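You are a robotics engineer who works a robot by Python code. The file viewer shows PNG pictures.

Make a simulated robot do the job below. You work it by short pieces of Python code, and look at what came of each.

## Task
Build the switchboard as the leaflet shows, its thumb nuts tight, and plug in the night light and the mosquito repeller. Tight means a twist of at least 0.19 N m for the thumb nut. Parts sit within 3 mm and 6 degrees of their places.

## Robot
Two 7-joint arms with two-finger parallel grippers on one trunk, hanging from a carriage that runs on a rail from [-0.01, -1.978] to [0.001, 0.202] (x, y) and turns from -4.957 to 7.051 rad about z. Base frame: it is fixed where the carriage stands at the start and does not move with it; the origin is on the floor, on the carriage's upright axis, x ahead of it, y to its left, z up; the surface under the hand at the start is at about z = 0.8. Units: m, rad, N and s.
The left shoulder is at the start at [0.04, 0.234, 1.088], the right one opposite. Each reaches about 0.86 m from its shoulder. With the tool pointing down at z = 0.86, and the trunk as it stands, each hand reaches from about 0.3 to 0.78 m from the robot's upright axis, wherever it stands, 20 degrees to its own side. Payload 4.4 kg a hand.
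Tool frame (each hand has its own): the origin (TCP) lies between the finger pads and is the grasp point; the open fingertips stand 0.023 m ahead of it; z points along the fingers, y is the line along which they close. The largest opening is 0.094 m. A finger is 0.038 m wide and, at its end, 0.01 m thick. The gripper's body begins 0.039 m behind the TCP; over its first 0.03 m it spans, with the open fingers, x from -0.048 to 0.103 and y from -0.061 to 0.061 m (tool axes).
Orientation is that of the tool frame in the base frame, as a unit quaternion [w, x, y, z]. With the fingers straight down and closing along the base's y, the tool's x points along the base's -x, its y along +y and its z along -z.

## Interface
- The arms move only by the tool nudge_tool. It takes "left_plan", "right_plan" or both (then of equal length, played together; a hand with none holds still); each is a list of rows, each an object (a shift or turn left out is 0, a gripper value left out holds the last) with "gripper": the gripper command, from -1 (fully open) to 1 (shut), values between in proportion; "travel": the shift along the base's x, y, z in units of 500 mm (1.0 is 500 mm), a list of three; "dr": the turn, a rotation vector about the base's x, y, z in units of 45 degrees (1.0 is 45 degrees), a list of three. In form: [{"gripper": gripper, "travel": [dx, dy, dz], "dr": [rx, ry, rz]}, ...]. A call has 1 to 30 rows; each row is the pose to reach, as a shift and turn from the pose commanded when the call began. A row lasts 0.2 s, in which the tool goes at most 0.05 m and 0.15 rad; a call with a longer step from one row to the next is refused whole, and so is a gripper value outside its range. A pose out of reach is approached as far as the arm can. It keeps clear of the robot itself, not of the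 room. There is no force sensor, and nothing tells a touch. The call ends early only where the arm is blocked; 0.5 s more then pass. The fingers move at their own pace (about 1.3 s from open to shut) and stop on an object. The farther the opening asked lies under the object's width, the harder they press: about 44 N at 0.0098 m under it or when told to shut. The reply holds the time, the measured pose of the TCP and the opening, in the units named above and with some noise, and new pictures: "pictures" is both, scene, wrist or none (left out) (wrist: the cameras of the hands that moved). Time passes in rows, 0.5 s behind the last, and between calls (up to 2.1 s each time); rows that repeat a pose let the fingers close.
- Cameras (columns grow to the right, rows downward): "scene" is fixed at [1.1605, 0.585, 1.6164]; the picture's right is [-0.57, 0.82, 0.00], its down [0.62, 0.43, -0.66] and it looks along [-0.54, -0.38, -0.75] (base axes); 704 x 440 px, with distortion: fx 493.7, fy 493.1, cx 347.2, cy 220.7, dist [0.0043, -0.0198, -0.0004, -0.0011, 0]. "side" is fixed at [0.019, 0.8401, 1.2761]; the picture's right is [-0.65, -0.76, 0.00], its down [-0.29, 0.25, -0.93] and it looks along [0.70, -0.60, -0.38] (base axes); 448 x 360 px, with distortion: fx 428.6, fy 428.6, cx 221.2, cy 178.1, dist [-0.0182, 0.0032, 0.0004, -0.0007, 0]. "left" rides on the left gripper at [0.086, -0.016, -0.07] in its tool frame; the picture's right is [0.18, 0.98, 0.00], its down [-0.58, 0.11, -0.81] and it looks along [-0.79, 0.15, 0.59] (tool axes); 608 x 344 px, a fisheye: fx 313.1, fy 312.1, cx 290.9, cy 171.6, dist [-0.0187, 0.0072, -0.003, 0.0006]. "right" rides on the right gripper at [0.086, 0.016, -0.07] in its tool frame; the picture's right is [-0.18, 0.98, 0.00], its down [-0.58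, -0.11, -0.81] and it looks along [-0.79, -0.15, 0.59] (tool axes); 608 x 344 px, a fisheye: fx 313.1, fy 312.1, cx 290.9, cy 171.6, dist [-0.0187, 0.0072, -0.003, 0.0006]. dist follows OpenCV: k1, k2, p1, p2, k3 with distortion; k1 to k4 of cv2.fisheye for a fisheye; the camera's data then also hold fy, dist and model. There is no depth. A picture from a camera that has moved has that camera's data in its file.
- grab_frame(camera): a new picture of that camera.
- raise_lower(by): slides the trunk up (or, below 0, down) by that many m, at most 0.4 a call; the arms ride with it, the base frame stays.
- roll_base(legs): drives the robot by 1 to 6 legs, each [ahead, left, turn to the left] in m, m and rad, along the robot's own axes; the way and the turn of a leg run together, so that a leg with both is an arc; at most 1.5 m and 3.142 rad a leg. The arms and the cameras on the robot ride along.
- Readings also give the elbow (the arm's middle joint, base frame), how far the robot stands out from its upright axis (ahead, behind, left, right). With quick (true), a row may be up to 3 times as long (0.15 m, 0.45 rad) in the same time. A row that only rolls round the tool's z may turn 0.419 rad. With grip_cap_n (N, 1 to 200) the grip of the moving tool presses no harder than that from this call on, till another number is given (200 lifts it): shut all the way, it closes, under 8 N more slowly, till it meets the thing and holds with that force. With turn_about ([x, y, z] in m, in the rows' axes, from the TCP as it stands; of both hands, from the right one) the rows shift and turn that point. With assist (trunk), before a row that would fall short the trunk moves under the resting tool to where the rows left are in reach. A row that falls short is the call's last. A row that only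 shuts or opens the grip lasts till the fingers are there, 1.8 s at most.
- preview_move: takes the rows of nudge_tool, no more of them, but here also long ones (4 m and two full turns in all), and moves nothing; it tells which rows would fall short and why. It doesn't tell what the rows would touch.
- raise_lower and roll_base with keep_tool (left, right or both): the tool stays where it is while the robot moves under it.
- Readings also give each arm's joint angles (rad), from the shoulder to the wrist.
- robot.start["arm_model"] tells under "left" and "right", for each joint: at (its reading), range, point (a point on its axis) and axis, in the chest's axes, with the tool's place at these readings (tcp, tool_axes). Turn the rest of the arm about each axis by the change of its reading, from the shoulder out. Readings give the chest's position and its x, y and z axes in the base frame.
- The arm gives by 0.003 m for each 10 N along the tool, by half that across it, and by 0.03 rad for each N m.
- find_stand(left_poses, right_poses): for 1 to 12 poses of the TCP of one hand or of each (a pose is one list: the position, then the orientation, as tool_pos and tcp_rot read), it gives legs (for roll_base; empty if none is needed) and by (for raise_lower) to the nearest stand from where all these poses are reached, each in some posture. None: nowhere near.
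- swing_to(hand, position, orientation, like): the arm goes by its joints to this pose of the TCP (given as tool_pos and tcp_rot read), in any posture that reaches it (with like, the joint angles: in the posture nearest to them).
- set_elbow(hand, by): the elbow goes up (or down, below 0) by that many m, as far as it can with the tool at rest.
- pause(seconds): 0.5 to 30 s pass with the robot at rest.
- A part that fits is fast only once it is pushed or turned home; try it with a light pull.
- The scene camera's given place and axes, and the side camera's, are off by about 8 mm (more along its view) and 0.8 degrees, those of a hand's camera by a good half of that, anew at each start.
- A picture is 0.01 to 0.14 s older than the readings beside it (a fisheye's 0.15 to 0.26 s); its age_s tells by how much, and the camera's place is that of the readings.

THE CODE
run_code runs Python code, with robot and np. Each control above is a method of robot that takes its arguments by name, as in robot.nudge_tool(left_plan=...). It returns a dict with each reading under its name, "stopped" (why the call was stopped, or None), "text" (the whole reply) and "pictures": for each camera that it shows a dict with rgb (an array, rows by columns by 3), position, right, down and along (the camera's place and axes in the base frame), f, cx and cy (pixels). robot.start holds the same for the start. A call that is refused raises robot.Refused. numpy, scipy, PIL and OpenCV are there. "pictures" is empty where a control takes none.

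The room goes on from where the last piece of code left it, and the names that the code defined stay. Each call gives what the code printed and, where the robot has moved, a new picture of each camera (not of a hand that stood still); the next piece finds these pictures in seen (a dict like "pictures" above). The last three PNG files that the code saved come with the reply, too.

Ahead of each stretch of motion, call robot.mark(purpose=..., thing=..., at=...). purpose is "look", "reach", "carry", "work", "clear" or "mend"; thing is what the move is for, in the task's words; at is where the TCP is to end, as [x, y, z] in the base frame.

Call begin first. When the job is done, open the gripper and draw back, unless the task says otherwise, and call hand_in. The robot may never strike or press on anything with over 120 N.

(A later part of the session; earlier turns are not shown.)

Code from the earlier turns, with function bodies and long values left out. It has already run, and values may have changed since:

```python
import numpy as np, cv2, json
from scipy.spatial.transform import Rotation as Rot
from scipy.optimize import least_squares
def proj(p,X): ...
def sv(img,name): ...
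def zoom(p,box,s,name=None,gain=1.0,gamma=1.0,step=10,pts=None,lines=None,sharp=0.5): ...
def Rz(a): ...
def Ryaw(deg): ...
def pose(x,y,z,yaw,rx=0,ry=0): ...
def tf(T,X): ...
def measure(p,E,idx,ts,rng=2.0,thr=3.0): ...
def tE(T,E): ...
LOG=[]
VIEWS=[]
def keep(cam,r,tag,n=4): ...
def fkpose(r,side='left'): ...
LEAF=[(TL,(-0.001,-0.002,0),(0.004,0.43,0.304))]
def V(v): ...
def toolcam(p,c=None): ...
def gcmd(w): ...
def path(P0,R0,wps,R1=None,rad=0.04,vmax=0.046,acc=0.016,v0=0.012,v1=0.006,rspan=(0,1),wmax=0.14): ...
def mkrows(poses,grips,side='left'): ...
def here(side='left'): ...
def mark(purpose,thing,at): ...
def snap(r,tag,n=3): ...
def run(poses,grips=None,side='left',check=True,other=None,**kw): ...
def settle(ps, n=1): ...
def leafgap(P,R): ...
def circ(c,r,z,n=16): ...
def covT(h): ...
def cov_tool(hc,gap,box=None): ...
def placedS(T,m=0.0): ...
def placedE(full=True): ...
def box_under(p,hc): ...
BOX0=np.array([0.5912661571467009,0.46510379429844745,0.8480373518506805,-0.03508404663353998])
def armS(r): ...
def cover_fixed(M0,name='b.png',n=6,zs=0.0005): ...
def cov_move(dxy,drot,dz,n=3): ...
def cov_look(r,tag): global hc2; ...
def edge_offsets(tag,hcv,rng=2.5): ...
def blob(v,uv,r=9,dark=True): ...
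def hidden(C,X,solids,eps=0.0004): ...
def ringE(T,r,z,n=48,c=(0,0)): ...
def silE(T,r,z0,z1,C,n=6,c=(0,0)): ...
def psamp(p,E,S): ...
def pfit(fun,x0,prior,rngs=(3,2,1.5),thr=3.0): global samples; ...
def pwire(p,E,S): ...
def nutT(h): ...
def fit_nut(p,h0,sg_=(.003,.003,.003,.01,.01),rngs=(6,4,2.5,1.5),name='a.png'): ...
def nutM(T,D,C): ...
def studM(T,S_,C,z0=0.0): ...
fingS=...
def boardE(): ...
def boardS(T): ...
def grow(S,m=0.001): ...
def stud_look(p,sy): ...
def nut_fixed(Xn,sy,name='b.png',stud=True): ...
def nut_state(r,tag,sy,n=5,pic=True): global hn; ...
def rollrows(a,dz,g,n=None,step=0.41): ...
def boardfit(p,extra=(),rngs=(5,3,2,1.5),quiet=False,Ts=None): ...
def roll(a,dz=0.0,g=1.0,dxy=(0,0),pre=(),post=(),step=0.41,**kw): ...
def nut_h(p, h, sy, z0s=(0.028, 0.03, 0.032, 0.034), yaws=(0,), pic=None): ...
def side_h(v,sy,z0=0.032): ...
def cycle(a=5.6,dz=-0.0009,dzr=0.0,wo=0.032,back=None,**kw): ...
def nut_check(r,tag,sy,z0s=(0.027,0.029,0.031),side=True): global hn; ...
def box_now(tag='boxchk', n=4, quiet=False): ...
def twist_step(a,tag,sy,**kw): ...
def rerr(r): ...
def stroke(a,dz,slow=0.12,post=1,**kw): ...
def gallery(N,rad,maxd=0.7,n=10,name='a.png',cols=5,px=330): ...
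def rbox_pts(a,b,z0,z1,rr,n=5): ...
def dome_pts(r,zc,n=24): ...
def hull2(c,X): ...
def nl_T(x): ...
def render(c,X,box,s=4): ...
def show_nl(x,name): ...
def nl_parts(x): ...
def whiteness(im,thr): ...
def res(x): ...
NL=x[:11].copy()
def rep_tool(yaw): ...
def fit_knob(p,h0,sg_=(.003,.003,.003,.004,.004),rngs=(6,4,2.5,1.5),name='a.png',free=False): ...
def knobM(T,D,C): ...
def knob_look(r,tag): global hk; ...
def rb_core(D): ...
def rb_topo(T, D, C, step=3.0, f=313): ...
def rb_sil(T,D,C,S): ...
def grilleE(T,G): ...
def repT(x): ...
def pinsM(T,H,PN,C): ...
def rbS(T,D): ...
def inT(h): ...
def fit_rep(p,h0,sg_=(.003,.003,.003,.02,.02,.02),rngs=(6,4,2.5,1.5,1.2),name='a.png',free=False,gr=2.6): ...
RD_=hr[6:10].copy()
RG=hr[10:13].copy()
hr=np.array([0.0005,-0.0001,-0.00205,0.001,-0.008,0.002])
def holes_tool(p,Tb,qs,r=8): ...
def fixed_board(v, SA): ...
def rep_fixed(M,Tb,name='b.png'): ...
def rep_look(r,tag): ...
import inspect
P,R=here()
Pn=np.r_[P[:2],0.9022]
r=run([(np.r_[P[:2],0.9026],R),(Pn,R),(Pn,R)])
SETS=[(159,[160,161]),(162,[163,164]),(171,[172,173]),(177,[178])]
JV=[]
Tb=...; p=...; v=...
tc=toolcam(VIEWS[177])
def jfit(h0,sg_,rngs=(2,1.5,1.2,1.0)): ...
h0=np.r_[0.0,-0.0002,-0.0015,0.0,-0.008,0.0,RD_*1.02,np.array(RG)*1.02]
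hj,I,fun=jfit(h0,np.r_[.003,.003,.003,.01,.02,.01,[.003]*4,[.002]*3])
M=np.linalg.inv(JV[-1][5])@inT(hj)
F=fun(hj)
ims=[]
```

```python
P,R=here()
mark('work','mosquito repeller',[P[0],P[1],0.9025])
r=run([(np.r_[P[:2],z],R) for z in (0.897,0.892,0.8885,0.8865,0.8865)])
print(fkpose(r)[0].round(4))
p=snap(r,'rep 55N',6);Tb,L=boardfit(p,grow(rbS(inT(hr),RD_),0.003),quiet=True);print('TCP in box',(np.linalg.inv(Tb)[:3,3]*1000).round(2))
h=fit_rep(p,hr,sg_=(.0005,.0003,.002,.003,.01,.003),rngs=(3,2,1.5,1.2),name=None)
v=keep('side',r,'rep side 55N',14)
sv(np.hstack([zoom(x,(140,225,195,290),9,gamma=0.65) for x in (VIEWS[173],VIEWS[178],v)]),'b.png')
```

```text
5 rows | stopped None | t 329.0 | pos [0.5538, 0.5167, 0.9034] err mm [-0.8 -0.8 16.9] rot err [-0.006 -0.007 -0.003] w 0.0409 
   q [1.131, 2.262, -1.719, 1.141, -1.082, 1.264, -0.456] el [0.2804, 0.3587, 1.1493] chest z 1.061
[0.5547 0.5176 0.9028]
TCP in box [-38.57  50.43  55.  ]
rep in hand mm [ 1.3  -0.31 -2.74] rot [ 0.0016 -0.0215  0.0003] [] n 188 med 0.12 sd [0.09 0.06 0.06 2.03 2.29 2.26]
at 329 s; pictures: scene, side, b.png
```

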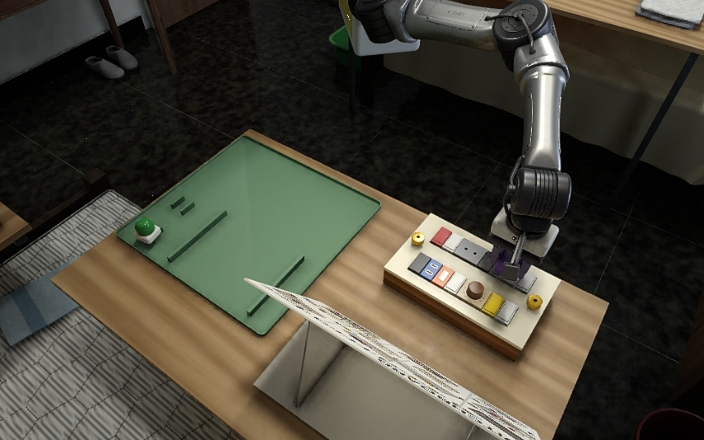

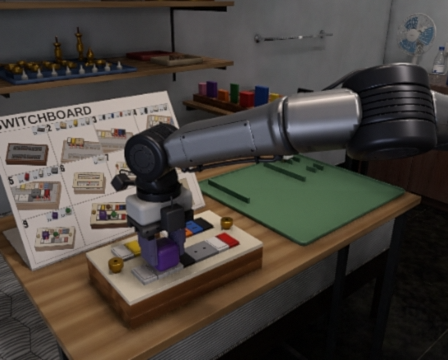

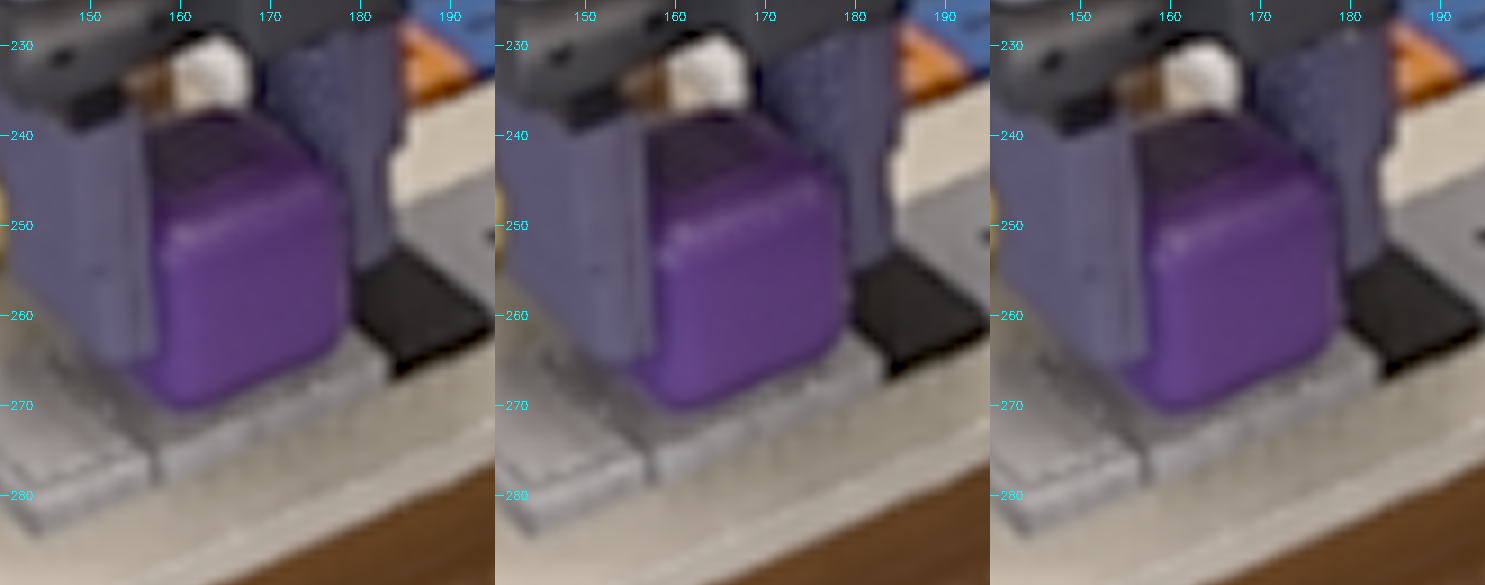

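```python
P,R=here()
mark('work','mosquito repeller',[P[0],P[1],0.9046])
r=run([(np.r_[P[:2],z],R) for z in (0.896,0.9015,0.9038,0.9046,0.9046)])
print(fkpose(r)[0].round(4))
p=snap(r,'rep pull4',6);Tb,L=boardfit(p,grow(rbS(inT(hr),RD_),0.003),quiet=True);print('TCP in box',(np.linalg.inv(Tb)[:3,3]*1000).round(2))
v2=keep('side',r,'rep side pull4',14)
sv(np.hstack([zoom(x,(140,225,195,290),9,gamma=0.65) for x in (VIEWS[178],v,v2)]),'b.png')
```

```text
5 rows | stopped None | t 330.1 | pos [0.5551, 0.5158, 0.9032] err mm [ 0.5 -1.7 -1.4] rot err [-0.002 -0.001 -0.005] w 0.0409 
   q [1.117, 2.258, -1.71, 1.133, -1.082, 1.269, -0.457] el [0.2811, 0.3613, 1.1488] chest z 1.0612
[0.5548 0.516  0.9058]
TCP in box [-38.56  50.35  55.89]
at 330 s; pictures: scene, side, b.png
```

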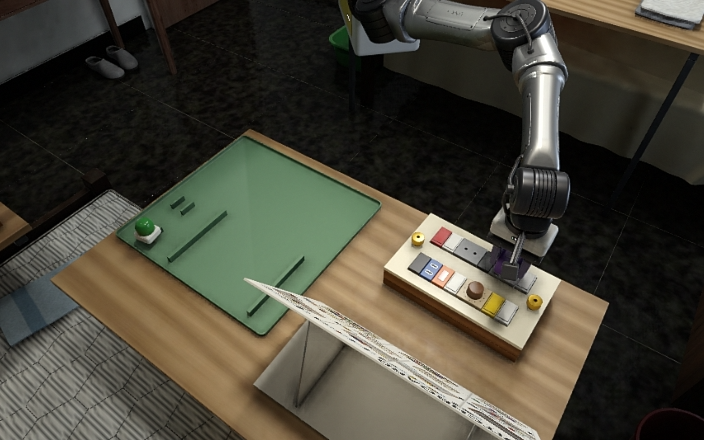

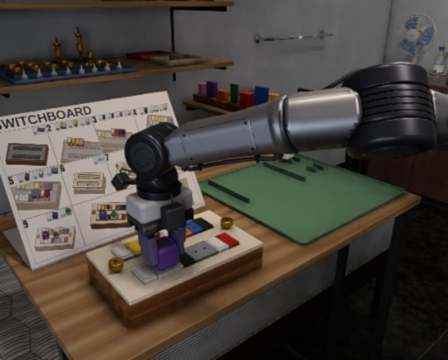

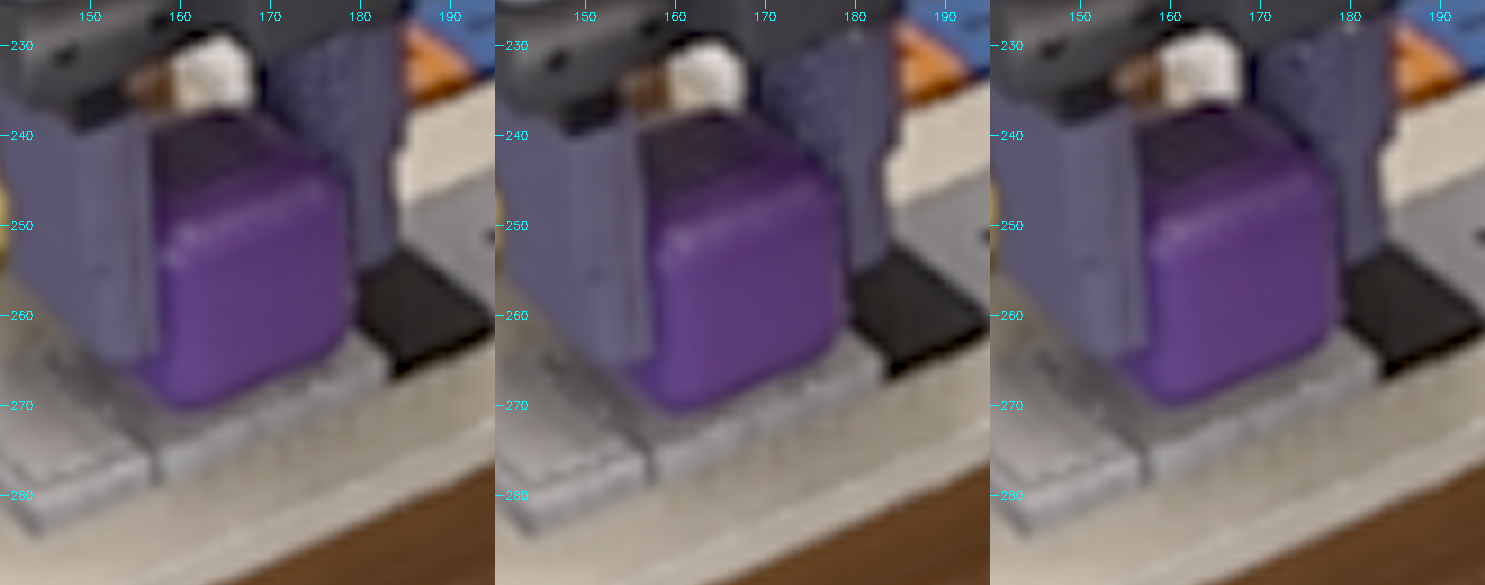

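```python
def reg(a,b,box):
    x0,y0,x1,y1=box
    A=a['rgbf'].astype(np.float32);B=b['rgbf'].astype(np.float32)
    def f(x):
        W=cv2.warpAffine(B,np.float32([[1,0,x[0]],[0,1,x[1]]]),(B.shape[1],B.shape[0]),flags=cv2.INTER_LANCZOS4|cv2.WARP_INVERSE_MAP)
        return W
    from scipy.ndimage import shift as ndshift, map_coordinates
    yy,xx=np.mgrid[y0:y1,x0:x1]
    def res(x):
        o=np.stack([map_coordinates(B[...,k],[yy+x[1],xx+x[0]],order=3,prefilter=True) for k in range(3)],-1)
        return (o*x[2]-A[y0:y1,x0:x1]).ravel()
    best=min((least_squares(res,[0,d,1],loss='soft_l1',f_scale=3) for d in(0,-2,-4,-7)),key=lambda s:s.cost)
    return best.x.round(3)
ref=VIEWS[178]
for k in (164,167,170,173,176,180,182):
    v=VIEWS[k];print(k,v['tag'],v['r']['clock'],v['age_s'],'rep',reg(ref,v,(154,242,175,258)),'hand',reg(ref,v,(128,195,190,232)),'board',reg(ref,v,(90,262,135,300)))
```

```text
164 rep side 323.4 0.095 rep [-0.    -7.165  0.991] hand [-0.025 -8.005  0.991] board [-0.001 -0.016  0.997]
167 rep side 324.5 0.098 rep [-0.225 -3.752  1.023] hand [-0.272 -4.193  0.993] board [-0.031 -0.027  0.999]
170 rep side 325.6 0.1 rep [-0.315 -0.009  1.002] hand [-0.375  0.061  0.998] board [-0.009  0.005  1.002]
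173 rep side 326.2 0.101 rep [-0.397 -0.154  1.008] hand [-0.404  0.087  0.999] board [-0.004  0.01   1.002]
176 rep side 327.2 0.103 rep [-0.128 -1.885  1.014] hand [-0.144 -1.903  0.997] board [-0.007 -0.004  0.999]
180 rep side 55N 329.0 0.107 rep [-0.152  0.163  1.014] hand [-0.412  0.551  1.002] board [-0.015  0.004  1.007]
182 rep side pull4 330.1 0.109 rep [-0.315 -0.887  0.998] hand [-0.275 -0.759  0.997] board [-0.004  0.001  1.   ]
at 330 s; pictures: none, as the robot has not moved
```

```python
print(NL)
P,R=here()
Rn=Ryaw(99.5);Pn=np.array([0.858,-0.1275,0.8485])
P0=np.r_[P[:2],0.9028]
ps=settle(path(P0,R,[P0+[0,0,0.062],np.r_[Pn[:2],0.945],Pn],Rn,rad=[(0.025,0.06),(0.08,0.045)],rspan=(0.08,0.85)),1)
print(len(ps));print(np.array([np.r_[p_[0],np.degrees(np.arctan2(-p_[1][1,0],-p_[1][0,0]))] for p_ in ps]).round(4))
try: print([round(float(leafgap(*p_)),3) for p_ in ps])
except Exception as e: print(e)
print(robot.preview_move(left_plan=mkrows(ps,[0]*len(ps)))['text'])
```

```text
[ 0.8575 -0.127   0.8389  0.1667  0.0524 -0.0007  0.0165  0.0184  0.0169  0.0181  0.013 ]
22
[[  0.5546   0.5175   0.9225 178.448 ]
 [  0.5582   0.5098   0.9548 178.448 ]
 [  0.5769   0.47     0.9632 176.0846]
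 [  0.5963   0.4289   0.9621 171.967 ]
 [  0.6156   0.3877   0.9608 166.9566]
 [  0.635    0.3465   0.9596 161.2208]
 [  0.6544   0.3054   0.9583 154.9268]
 [  0.6737   0.2642   0.957  148.2417]
 [  0.6931   0.223    0.9558 141.3329]
 [  0.7124   0.1819   0.9545 134.3674]
 [  0.7318   0.1407   0.9532 127.5126]
 [  0.7512   0.0996   0.952  120.9356]
 [  0.7705   0.0584   0.9507 114.8038]
 [  0.7899   0.0172   0.9494 109.2842]
 [  0.8093  -0.0239   0.9482 104.5442]
 [  0.8286  -0.0651   0.9467 100.751 ]
 [  0.8474  -0.1049   0.9369  99.5   ]
 [  0.8577  -0.1268   0.9086  99.5   ]
 [  0.858   -0.1275   0.8792  99.5   ]
 [  0.858   -0.1275   0.8591  99.5   ]
 [  0.858   -0.1275   0.8498  99.5   ]
 [  0.858   -0.1275   0.8485  99.5   ]]
only length-1 arrays can be converted to Python scalars
every row is in reach
at 330 s; pictures: scene, side
```

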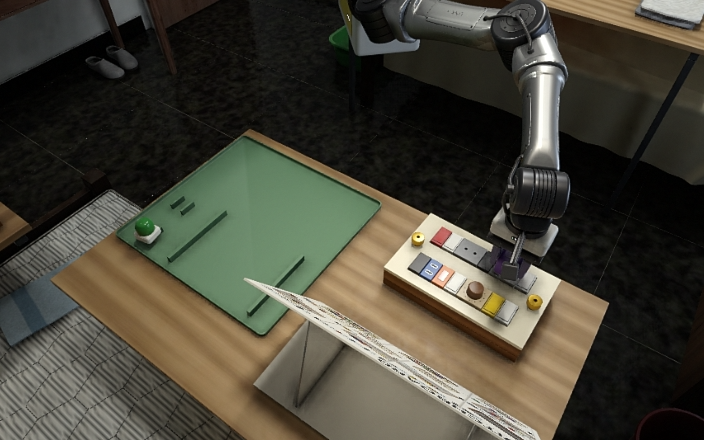

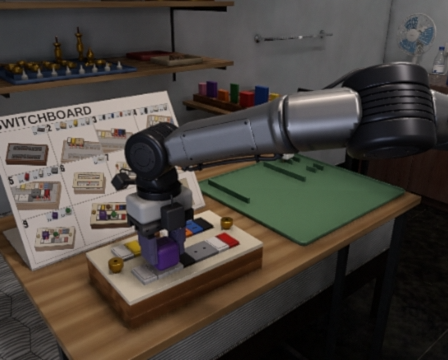

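```python
print(np.array([leafgap(*p_).min() for p_ in ps[:12]]))
P,R=here()
mark('work','mosquito repeller',[P[0],P[1],0.903])
go=gcmd(0.058)
r=run([(np.r_[P[:2],z],R) for z in (0.8995,0.8975,0.9022)],[1,1,1])
mark('clear','mosquito repeller',[P[0],P[1],0.9022])
r=run([(np.r_[P[:2],0.9022],R)],[go])
p=snap(r,'rep released',6);Tb,L=boardfit(p,grow(rbS(inT(hr),RD_),0.003),quiet=True);print('TCP in box',(np.linalg.inv(Tb)[:3,3]*1000).round(2))
v2=keep('side',r,'rep side released',14)
sv(np.hstack([zoom(x,(140,225,195,290),9,gamma=0.65) for x in (VIEWS[178],v2)]),'b.png')
print(reg(VIEWS[178],v2,(159,246,177,272)))
zoom(p,(100,0,500,220),4,'a.png',gamma=0.55,step=20)
```

```text
[0.1853 0.1983 0.1868 0.1705 0.1533 0.1361 0.1202 0.1056 0.0926 0.081  0.0685 0.0509]
3 rows | stopped None | t 331.0 | pos [0.554, 0.5176, 0.9033] err mm [-0.6  0.1  1.1] rot err [-0.    -0.005 -0.005] w 0.0409 
   q [1.119, 2.26, -1.716, 1.138, -1.082, 1.262, -0.457] el [0.2798, 0.3612, 1.1529] chest z 1.0611
1 rows | stopped None | t 331.7 | pos [0.5528, 0.5166, 0.9024] err mm [-1.8 -0.9  0.2] rot err [-0.    -0.005 -0.005] w 0.0582 
   q [1.121, 2.258, -1.717, 1.136, -1.082, 1.26, -0.457] el [0.2798, 0.3612, 1.1529] chest z 1.0612
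TCP in box [-39.01  50.27  54.43]
[-0.01   0.078  0.971]
at 332 s; pictures: scene, left, side, b.png, a.png
```

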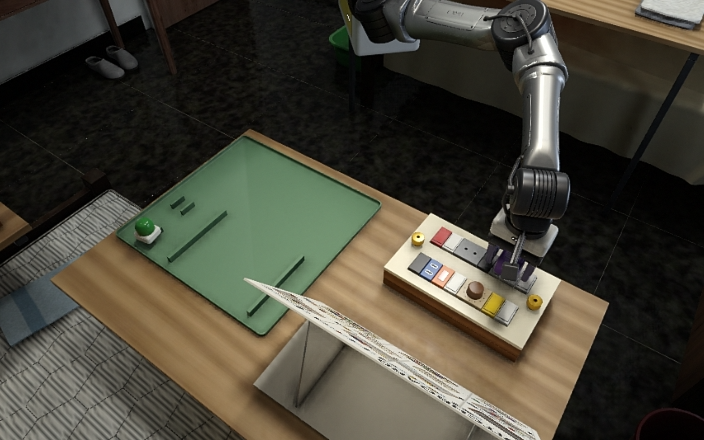

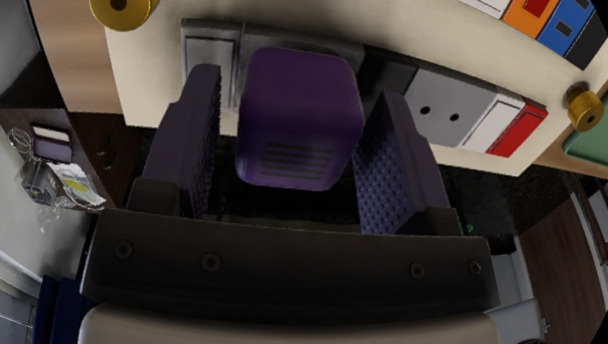

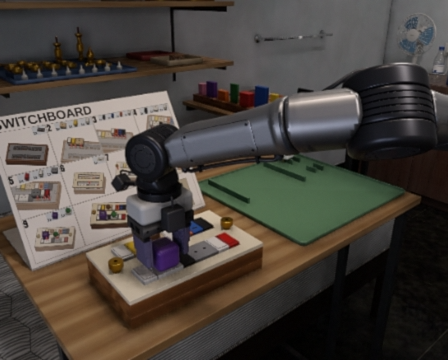

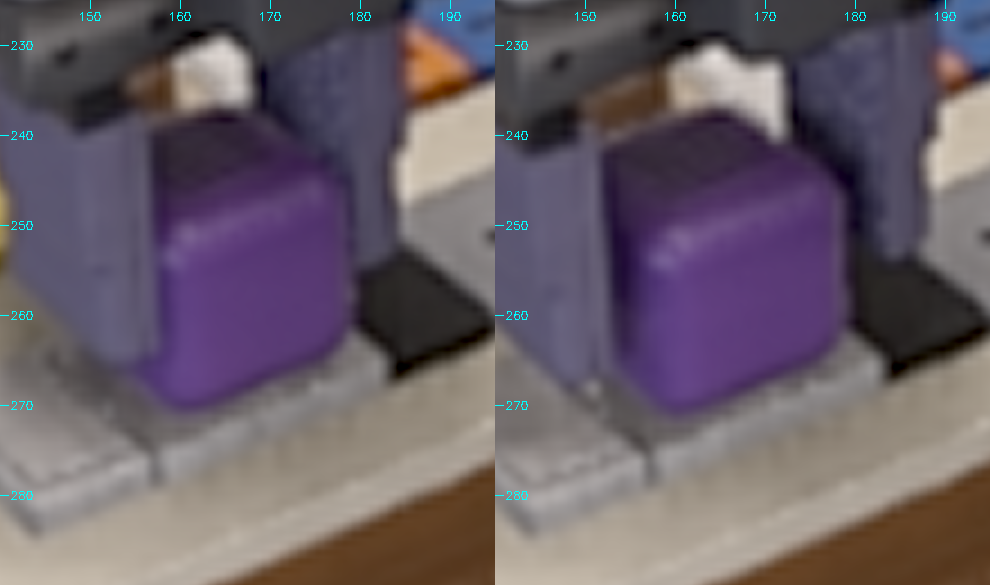

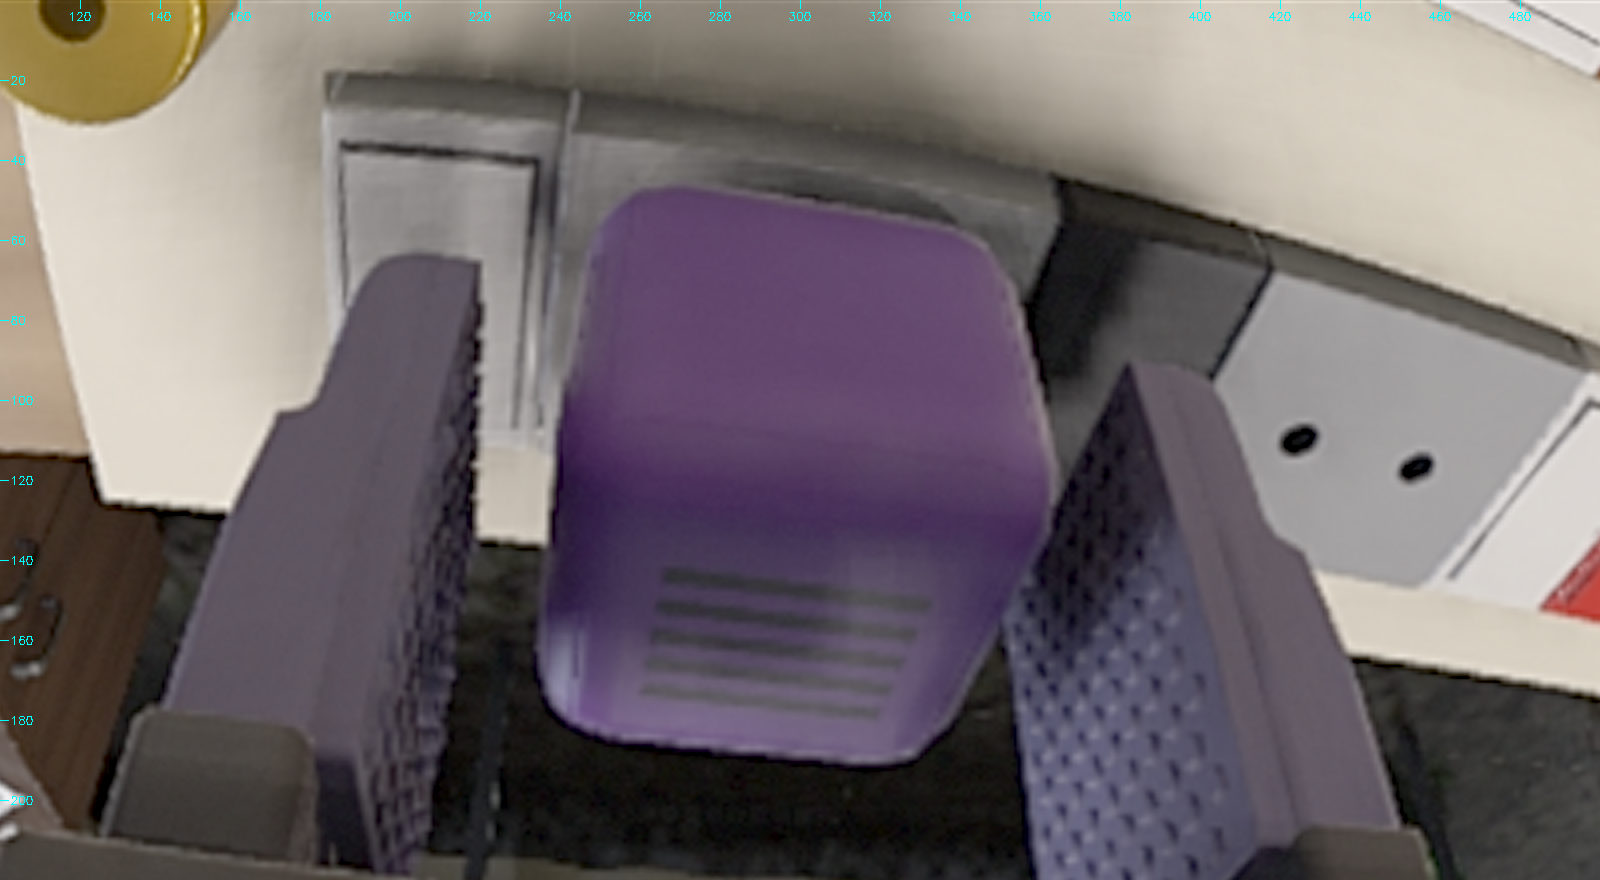

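```python
P,R=here()
Rn=Ryaw(99.5);Pn=np.array([0.858,-0.1275,0.8485])
ps=settle(path(P,R,[P+[0,0,0.064],np.r_[Pn[:2],0.945],Pn],Rn,rad=[(0.022,0.06),(0.08,0.045)],rspan=(0.08,0.85)),2)
print(len(ps),np.array([p_[0] for p_ in ps[:4]]).round(4))
gs=[go]*3+[gcmd(0.064)]*(len(ps)-3)
mark('reach','night light',Pn)
r=run(ps,gs)
p=snap(r,'around NL',6)
c=V(p);B,Dm=nl_parts(NL)
cl=lambda h:np.vstack([h,h[:1]])
zoom(p,(150,0,450,230),5,'a.png',gamma=0.8,step=20,lines=[cl(hull2(c,B)),cl(hull2(c,Dm))])
```

```text
23 [[0.5546 0.5175 0.922 ]
 [0.5571 0.5122 0.9556]
 [0.5758 0.4724 0.9645]
 [0.5952 0.4311 0.9634]]
23 rows | stopped None | t 336.6 | pos [0.8593, -0.1277, 0.8492] err mm [ 1.3 -0.2  0.7] rot err [ 0.002 -0.001 -0.003] w 0.064 
   q [1.201, 0.845, -0.782, 0.703, -2.115, 1.691, -0.887] el [0.5623, 0.0099, 0.9867] chest z 1.0616
at 337 s; pictures: scene, left, side, a.png
```

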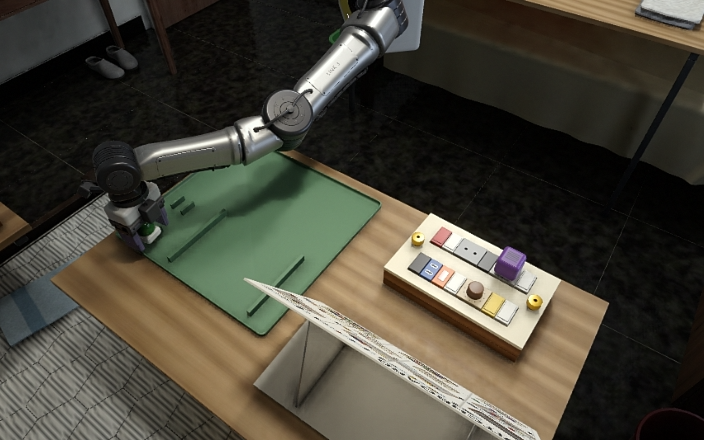

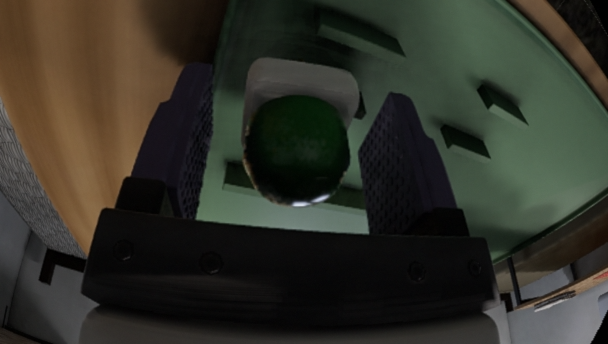

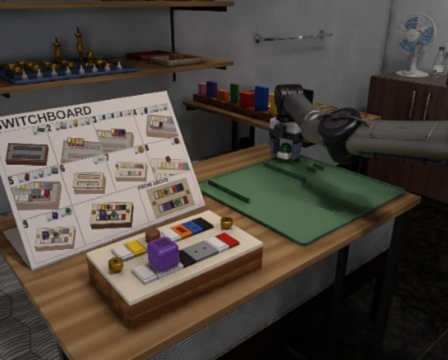

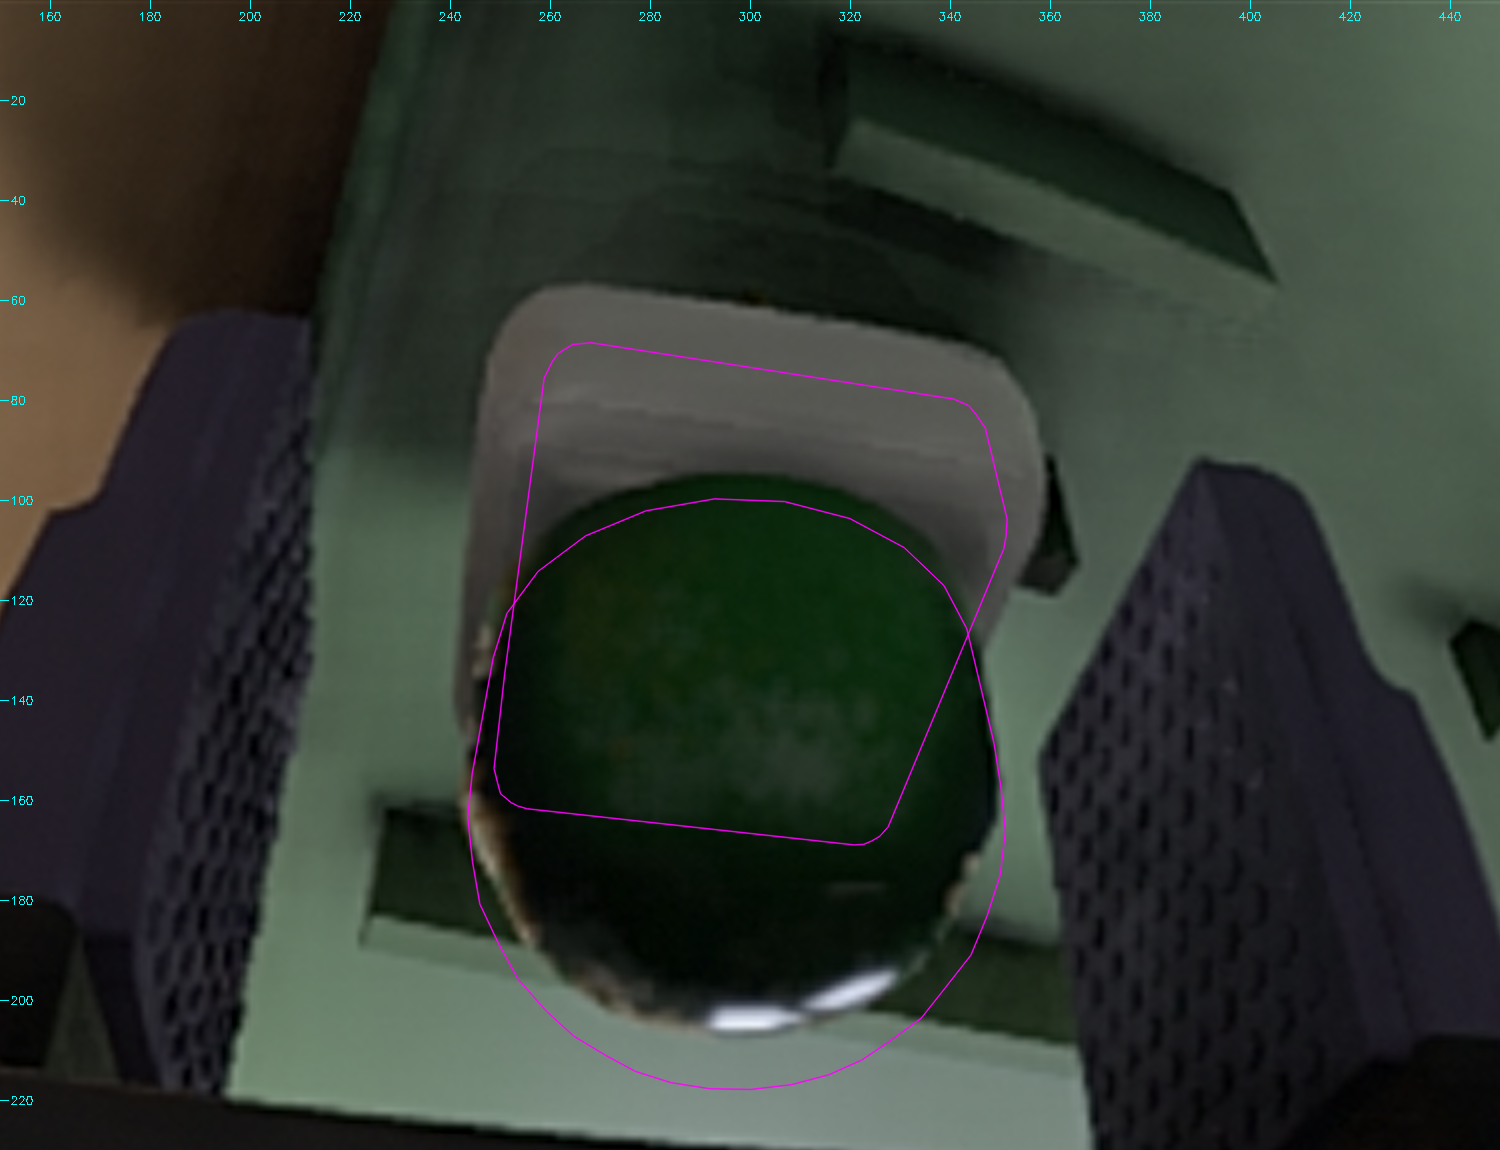

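```python
pN=snap(r,'around NL b',16)
sN=keep('side',r,'NL side',20);cN=keep('scene',r,'NL scene',20)
zoom(pN,(220,30,380,220),6,'a.png',gain=2.0,gamma=0.7,step=20)
ims=[]
for v in [sN,cN,VIEWS[145],VIEWS[141],VIEWS[142],VIEWS[157],VIEWS[148],VIEWS[143]]:
    c=V(v);u=proj(c,np.array([0.858,-0.1275,0.838]))[0];d=np.linalg.norm(c['position']-[0.858,-0.1275,0.838]);hw=0.05/d*c['f']
    print(v['tag'],u.round(1),round(d,3))
    im=zoom(v,(u[0]-hw,u[1]-hw,u[0]+hw,u[1]+hw),400/(2*hw),gamma=0.7);ims.append(cv2.resize(im,(400,400)))
sv(np.vstack([np.hstack(ims[:4]),np.hstack(ims[4:])]),'b.png')
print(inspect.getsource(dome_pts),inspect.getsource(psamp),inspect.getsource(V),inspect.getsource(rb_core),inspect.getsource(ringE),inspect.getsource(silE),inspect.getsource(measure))
```

```text
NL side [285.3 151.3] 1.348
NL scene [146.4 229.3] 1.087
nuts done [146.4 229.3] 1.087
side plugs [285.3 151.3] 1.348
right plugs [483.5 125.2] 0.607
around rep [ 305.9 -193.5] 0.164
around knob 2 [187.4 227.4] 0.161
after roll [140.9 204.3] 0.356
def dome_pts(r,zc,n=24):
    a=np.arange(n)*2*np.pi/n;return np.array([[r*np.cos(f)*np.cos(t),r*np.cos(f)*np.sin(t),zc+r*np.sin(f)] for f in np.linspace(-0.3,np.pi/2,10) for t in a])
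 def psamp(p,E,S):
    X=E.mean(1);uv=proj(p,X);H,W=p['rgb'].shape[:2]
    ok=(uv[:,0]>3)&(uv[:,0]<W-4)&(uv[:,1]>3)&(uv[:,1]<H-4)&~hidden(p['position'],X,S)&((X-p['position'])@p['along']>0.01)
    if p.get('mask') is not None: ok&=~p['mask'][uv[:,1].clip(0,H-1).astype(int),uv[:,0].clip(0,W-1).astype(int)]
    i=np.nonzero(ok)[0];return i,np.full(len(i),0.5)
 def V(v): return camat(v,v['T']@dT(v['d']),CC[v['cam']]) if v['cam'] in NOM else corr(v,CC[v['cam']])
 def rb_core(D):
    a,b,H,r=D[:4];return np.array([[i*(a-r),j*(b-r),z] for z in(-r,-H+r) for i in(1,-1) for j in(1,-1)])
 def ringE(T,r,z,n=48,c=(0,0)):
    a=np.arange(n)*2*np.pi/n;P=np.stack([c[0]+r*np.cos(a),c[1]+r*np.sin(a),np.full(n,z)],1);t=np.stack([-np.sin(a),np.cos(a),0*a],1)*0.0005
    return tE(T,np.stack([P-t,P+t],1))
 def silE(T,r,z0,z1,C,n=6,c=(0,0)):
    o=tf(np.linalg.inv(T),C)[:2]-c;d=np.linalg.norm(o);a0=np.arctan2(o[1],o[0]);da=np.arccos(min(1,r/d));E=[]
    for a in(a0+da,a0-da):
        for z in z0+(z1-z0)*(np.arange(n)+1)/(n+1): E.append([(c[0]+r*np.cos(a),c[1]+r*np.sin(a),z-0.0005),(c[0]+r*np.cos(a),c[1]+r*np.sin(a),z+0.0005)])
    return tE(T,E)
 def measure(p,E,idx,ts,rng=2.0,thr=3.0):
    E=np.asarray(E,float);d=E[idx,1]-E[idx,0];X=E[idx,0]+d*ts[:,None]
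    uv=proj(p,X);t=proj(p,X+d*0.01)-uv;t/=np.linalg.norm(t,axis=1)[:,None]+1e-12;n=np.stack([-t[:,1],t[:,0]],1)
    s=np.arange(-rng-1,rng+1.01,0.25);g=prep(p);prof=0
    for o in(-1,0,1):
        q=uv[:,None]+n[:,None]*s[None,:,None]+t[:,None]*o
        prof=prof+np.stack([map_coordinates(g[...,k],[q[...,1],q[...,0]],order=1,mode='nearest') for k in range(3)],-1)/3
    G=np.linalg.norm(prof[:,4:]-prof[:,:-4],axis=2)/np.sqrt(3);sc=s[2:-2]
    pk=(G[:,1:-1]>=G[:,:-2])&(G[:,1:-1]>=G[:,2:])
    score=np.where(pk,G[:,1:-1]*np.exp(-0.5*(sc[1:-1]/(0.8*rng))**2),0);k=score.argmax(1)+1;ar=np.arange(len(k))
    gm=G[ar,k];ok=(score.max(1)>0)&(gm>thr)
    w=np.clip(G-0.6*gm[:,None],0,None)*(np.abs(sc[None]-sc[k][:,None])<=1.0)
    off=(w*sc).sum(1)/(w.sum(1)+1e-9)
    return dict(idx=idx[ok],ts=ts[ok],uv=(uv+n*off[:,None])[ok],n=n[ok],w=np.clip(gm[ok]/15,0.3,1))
at 337 s; pictures: a.png, b.png
```

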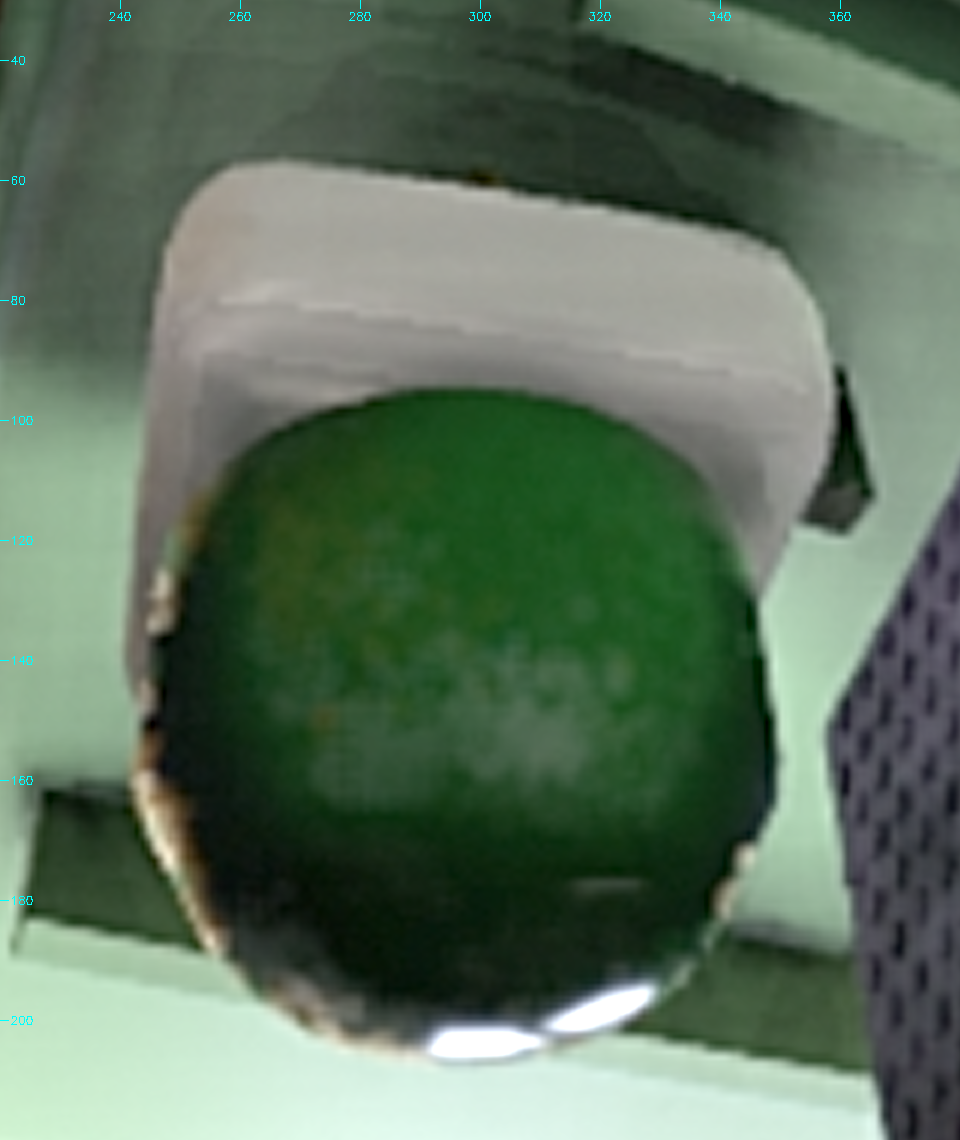

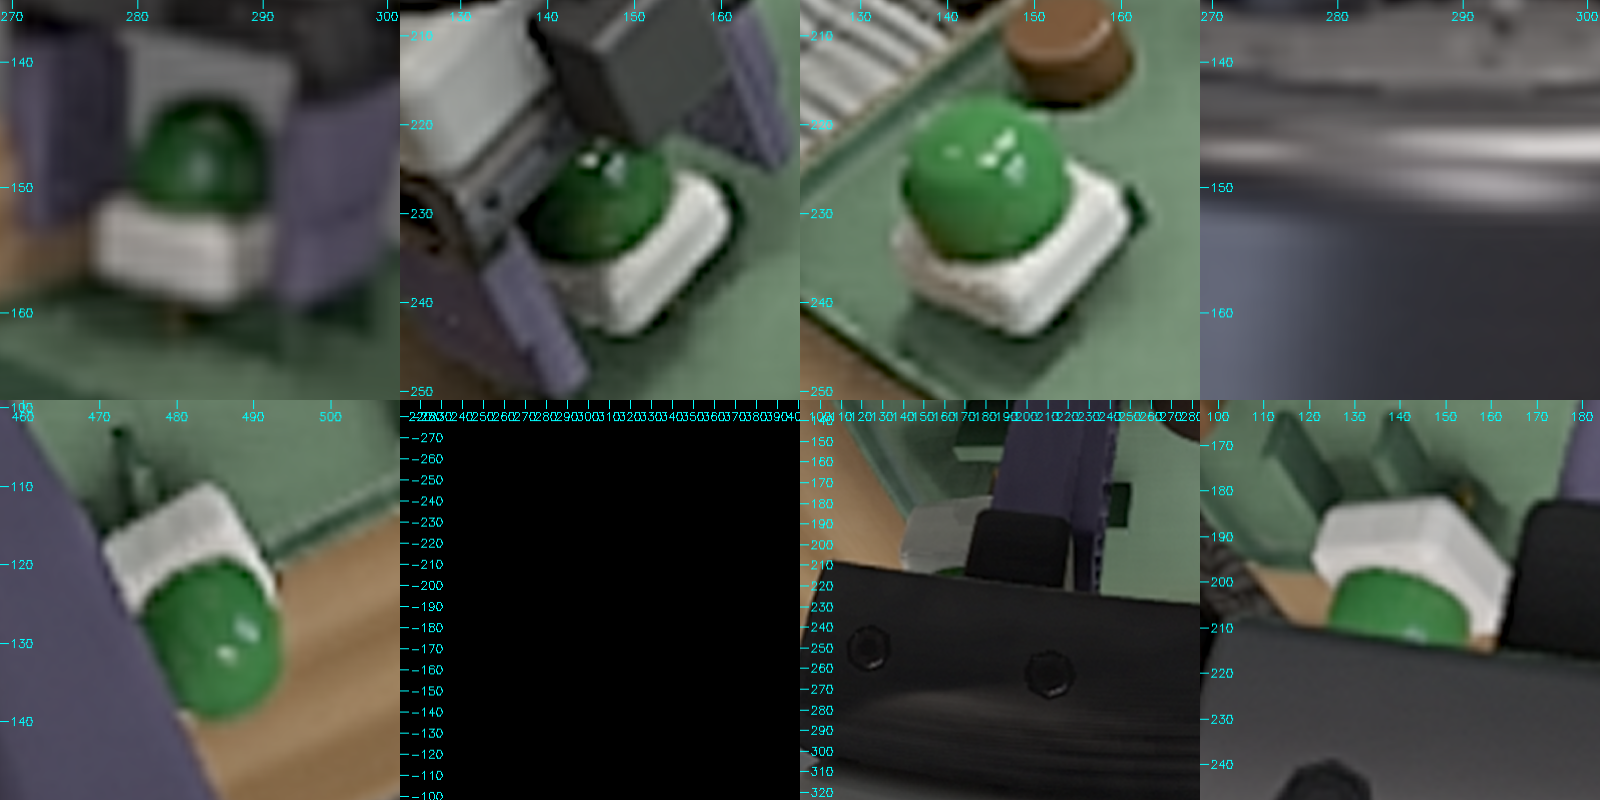

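```python
def domeE(T,rd,zc,k,C,n=40,ring=True):
    # cylinder 0..zc, cap = ellipsoid (rd, rd, k*rd) centred at zc
    o=tf(np.linalg.inv(T),C);Cs=np.array([o[0],o[1],(o[2]-zc)/k]);d=np.linalg.norm(Cs);w=Cs/d
    u=np.cross([0,0,1.],w);u/=np.linalg.norm(u);v=np.cross(w,u)
    rr=rd*np.sqrt(1-(rd/d)**2);c0=w*rd*rd/d;a=np.linspace(-0.05,np.pi+0.05,n)
    P_=c0+rr*(np.cos(a)[:,None]*u+np.sin(a)[:,None]*v);t=(-np.sin(a)[:,None]*u+np.cos(a)[:,None]*v)*0.0005
    E=np.stack([P_-t,P_+t],1)*[1,1,k]+[0,0,zc];out=[tE(T,E),silE(T,rd,0,zc,C,max(2,n//8))]
    if ring:
        a0=np.arctan2(o[1],o[0]);a=a0+np.linspace(-1.25,1.25,n//2);P_=np.stack([rd*np.cos(a),rd*np.sin(a),0*a],1);t=np.stack([-np.sin(a),np.cos(a),0*a],1)*0.0005
        out.append(tE(T,np.stack([P_-t,P_+t],1)))
    return np.concatenate(out)
def domeS(T,rd,zc,k,m=0.0006):
    return [(T,rd-m,0.0005,zc)]+[(T,rd*np.cos(f)-m,zc,zc+k*rd*np.sin(f)-m) for f in(0.25,0.5,0.75,1.0,1.25)]
def nl_edges(T,S,c,TP,n=40):
    Eb=rb_sil(T,S[:4],c['position'],TP);Ed=domeE(T,S[4],S[5],S[6]*100,c['position'],n)
    return Eb,Ed
def Tx(x):
    T=np.eye(4);T[:3,:3]=Rot.from_rotvec([x[4],x[5],0]).as_matrix()@Rz(x[3]);T[:3,3]=x[:3];return T
NV=[pN,sN,cN,VIEWS[145],VIEWS[142],VIEWS[143]]
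NC=[V(v) for v in NV]
Tn=pN['T'];HS=fingS(Tn,0.064,0.001)+[(Tn,(-0.05,-0.063,-0.16),(0.05,0.063,-0.035))]
def maskpoly(v,pts):
    m=np.zeros(v['rgb'].shape[:2],np.uint8);cv2.fillPoly(m,[np.array(pts,np.int32)],1);return m>0
NC[4]['mask']=maskpoly(NC[4],[(440,80),(452,100),(482,141),(490,160),(440,160)])
NC[5]['mask']=maskpoly(NC[5],[(60,205),(100,207),(160,211),(163,180),(200,180),(200,260),(60,260)])
OCC=[HS,HS,HS,[],[],[]]
x0=np.r_[0.858,-0.1285,0.838,0.167,0,0, 0.0205,0.0205,0.02,0.005,0.0175,0.011,0.01, np.zeros(10)]
sg=np.r_[.004,.004,.004,.05,.05,.05, .003,.003,.003,.002,.002,.004,.002, [.0015]*2,[.001]*2,[.001]*2,[.003]*2,[.002]*2]
x=x0.copy()
for rngs in ((6,2,2,2,2,3),(3,1.5,1.5,1.5,1.5,2),(2,1,1,1,1,1.5),(1.5,1,1,1,1,1)):
    TPs=[rb_topo(Tx(x),x[6:10],c['position'],step=2.5 if i==0 else 1.0,f=c['f']) for i,c in enumerate(NC)]
    def fun(x):
        out=[]
        for i,(c,TP) in enumerate(zip(NC,TPs)):
            T=Tx(x)
            if i: T[:3,3]+=c['right']*x[11+2*i]+c['down']*x[12+2*i]
            Eb,Ed=nl_edges(T,x[6:13],c,TP,48 if i==0 else 20)
            out.append((c,Eb,OCC[i]+domeS(T,x[10],x[11],x[12]*100,-0.0008)));out.append((c,Ed,OCC[i]))
        return out
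    m0=measure
    def measure(p,E,idx,ts,rng=2.0,thr=3.0): return m0(p,E,idx,ts,rngs[[id(c) for c in NC].index(id(p))],thr)
    try: x,I=pfit(fun,x,lambda x:(x-x0)/sg,rngs=(2,),thr=1.5)
    finally: measure=m0
    print((x[:13]*1000).round(1),(x[13:]*1000).round(1),I['n'],round(I['med'],2))
print((I['sd'][:13]*1000).round(2))
F=fun(x);zoom(pN,(220,30,380,220),6,'a.png',gain=2.0,gamma=0.7,step=20,lines=pwire(*F[0])+pwire(*F[1]))
ims=[]
for i in range(1,6):
    c=NC[i];u=proj(c,np.array([0.858,-0.1275,0.838]))[0];d=np.linalg.norm(c['position']-[0.858,-0.1275,0.838]);hw=0.045/d*c['f']
    ims.append(cv2.resize(zoom(c,(u[0]-hw,u[1]-hw,u[0]+hw,u[1]+hw),500/(2*hw),gamma=0.7,lines=pwire(*F[2*i])+pwire(*F[2*i+1])),(500,500)))
sv(np.vstack([np.hstack(ims[:3]),np.hstack(ims[3:]+[ims[0]*0])]),'b.png')
xN=x.copy();Mt=np.linalg.inv(Tn)@Tx(x);print('in tool',(Mt[:3,3]*1000).round(2),Mt[:3,:3].round(3))
```

```text
[ 858.6 -129.6  838.8  167.2    2.8    0.2   20.2   20.3   20.     7.1   17.7    8.8   11.2] [-0.7 -0.1  0.4  0.9  0.4  0.7 -0.2 -0.3  2.1 -0.1] 427 0.11
[ 858.6 -129.4  838.7  169.6    2.3    0.7   20.2   20.4   20.1    7.2   17.7    8.9   11. ] [-0.7 -0.3  0.1  0.8  0.2  0.6 -0.4 -0.   1.9  0.1] 374 0.1
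[ 858.6 -129.4  838.7  169.9    2.3    1.3   20.2   20.4   20.1    7.2   17.8    9.1   10.9] [-0.6 -0.3  0.2  0.9  0.2  0.6 -0.4 -0.1  1.9  0.1] 369 0.09
[ 858.6 -129.4  838.7  170.1    2.     1.6   20.2   20.4   20.1    7.2   17.7    9.1   10.9] [-0.6 -0.3  0.2  0.8  0.2  0.6 -0.4 -0.1  1.9  0.1] 365 0.09
[0.12 0.24 0.31 2.76 4.38 3.31 0.09 0.12 0.15 0.23 0.07 1.08 0.79]
in tool [ 1.44  0.19 10.22] [[-0.008 -1.     0.001]
 [-1.     0.008 -0.004]
 [ 0.004 -0.001 -1.   ]]
at 337 s; pictures: a.png, b.png
```

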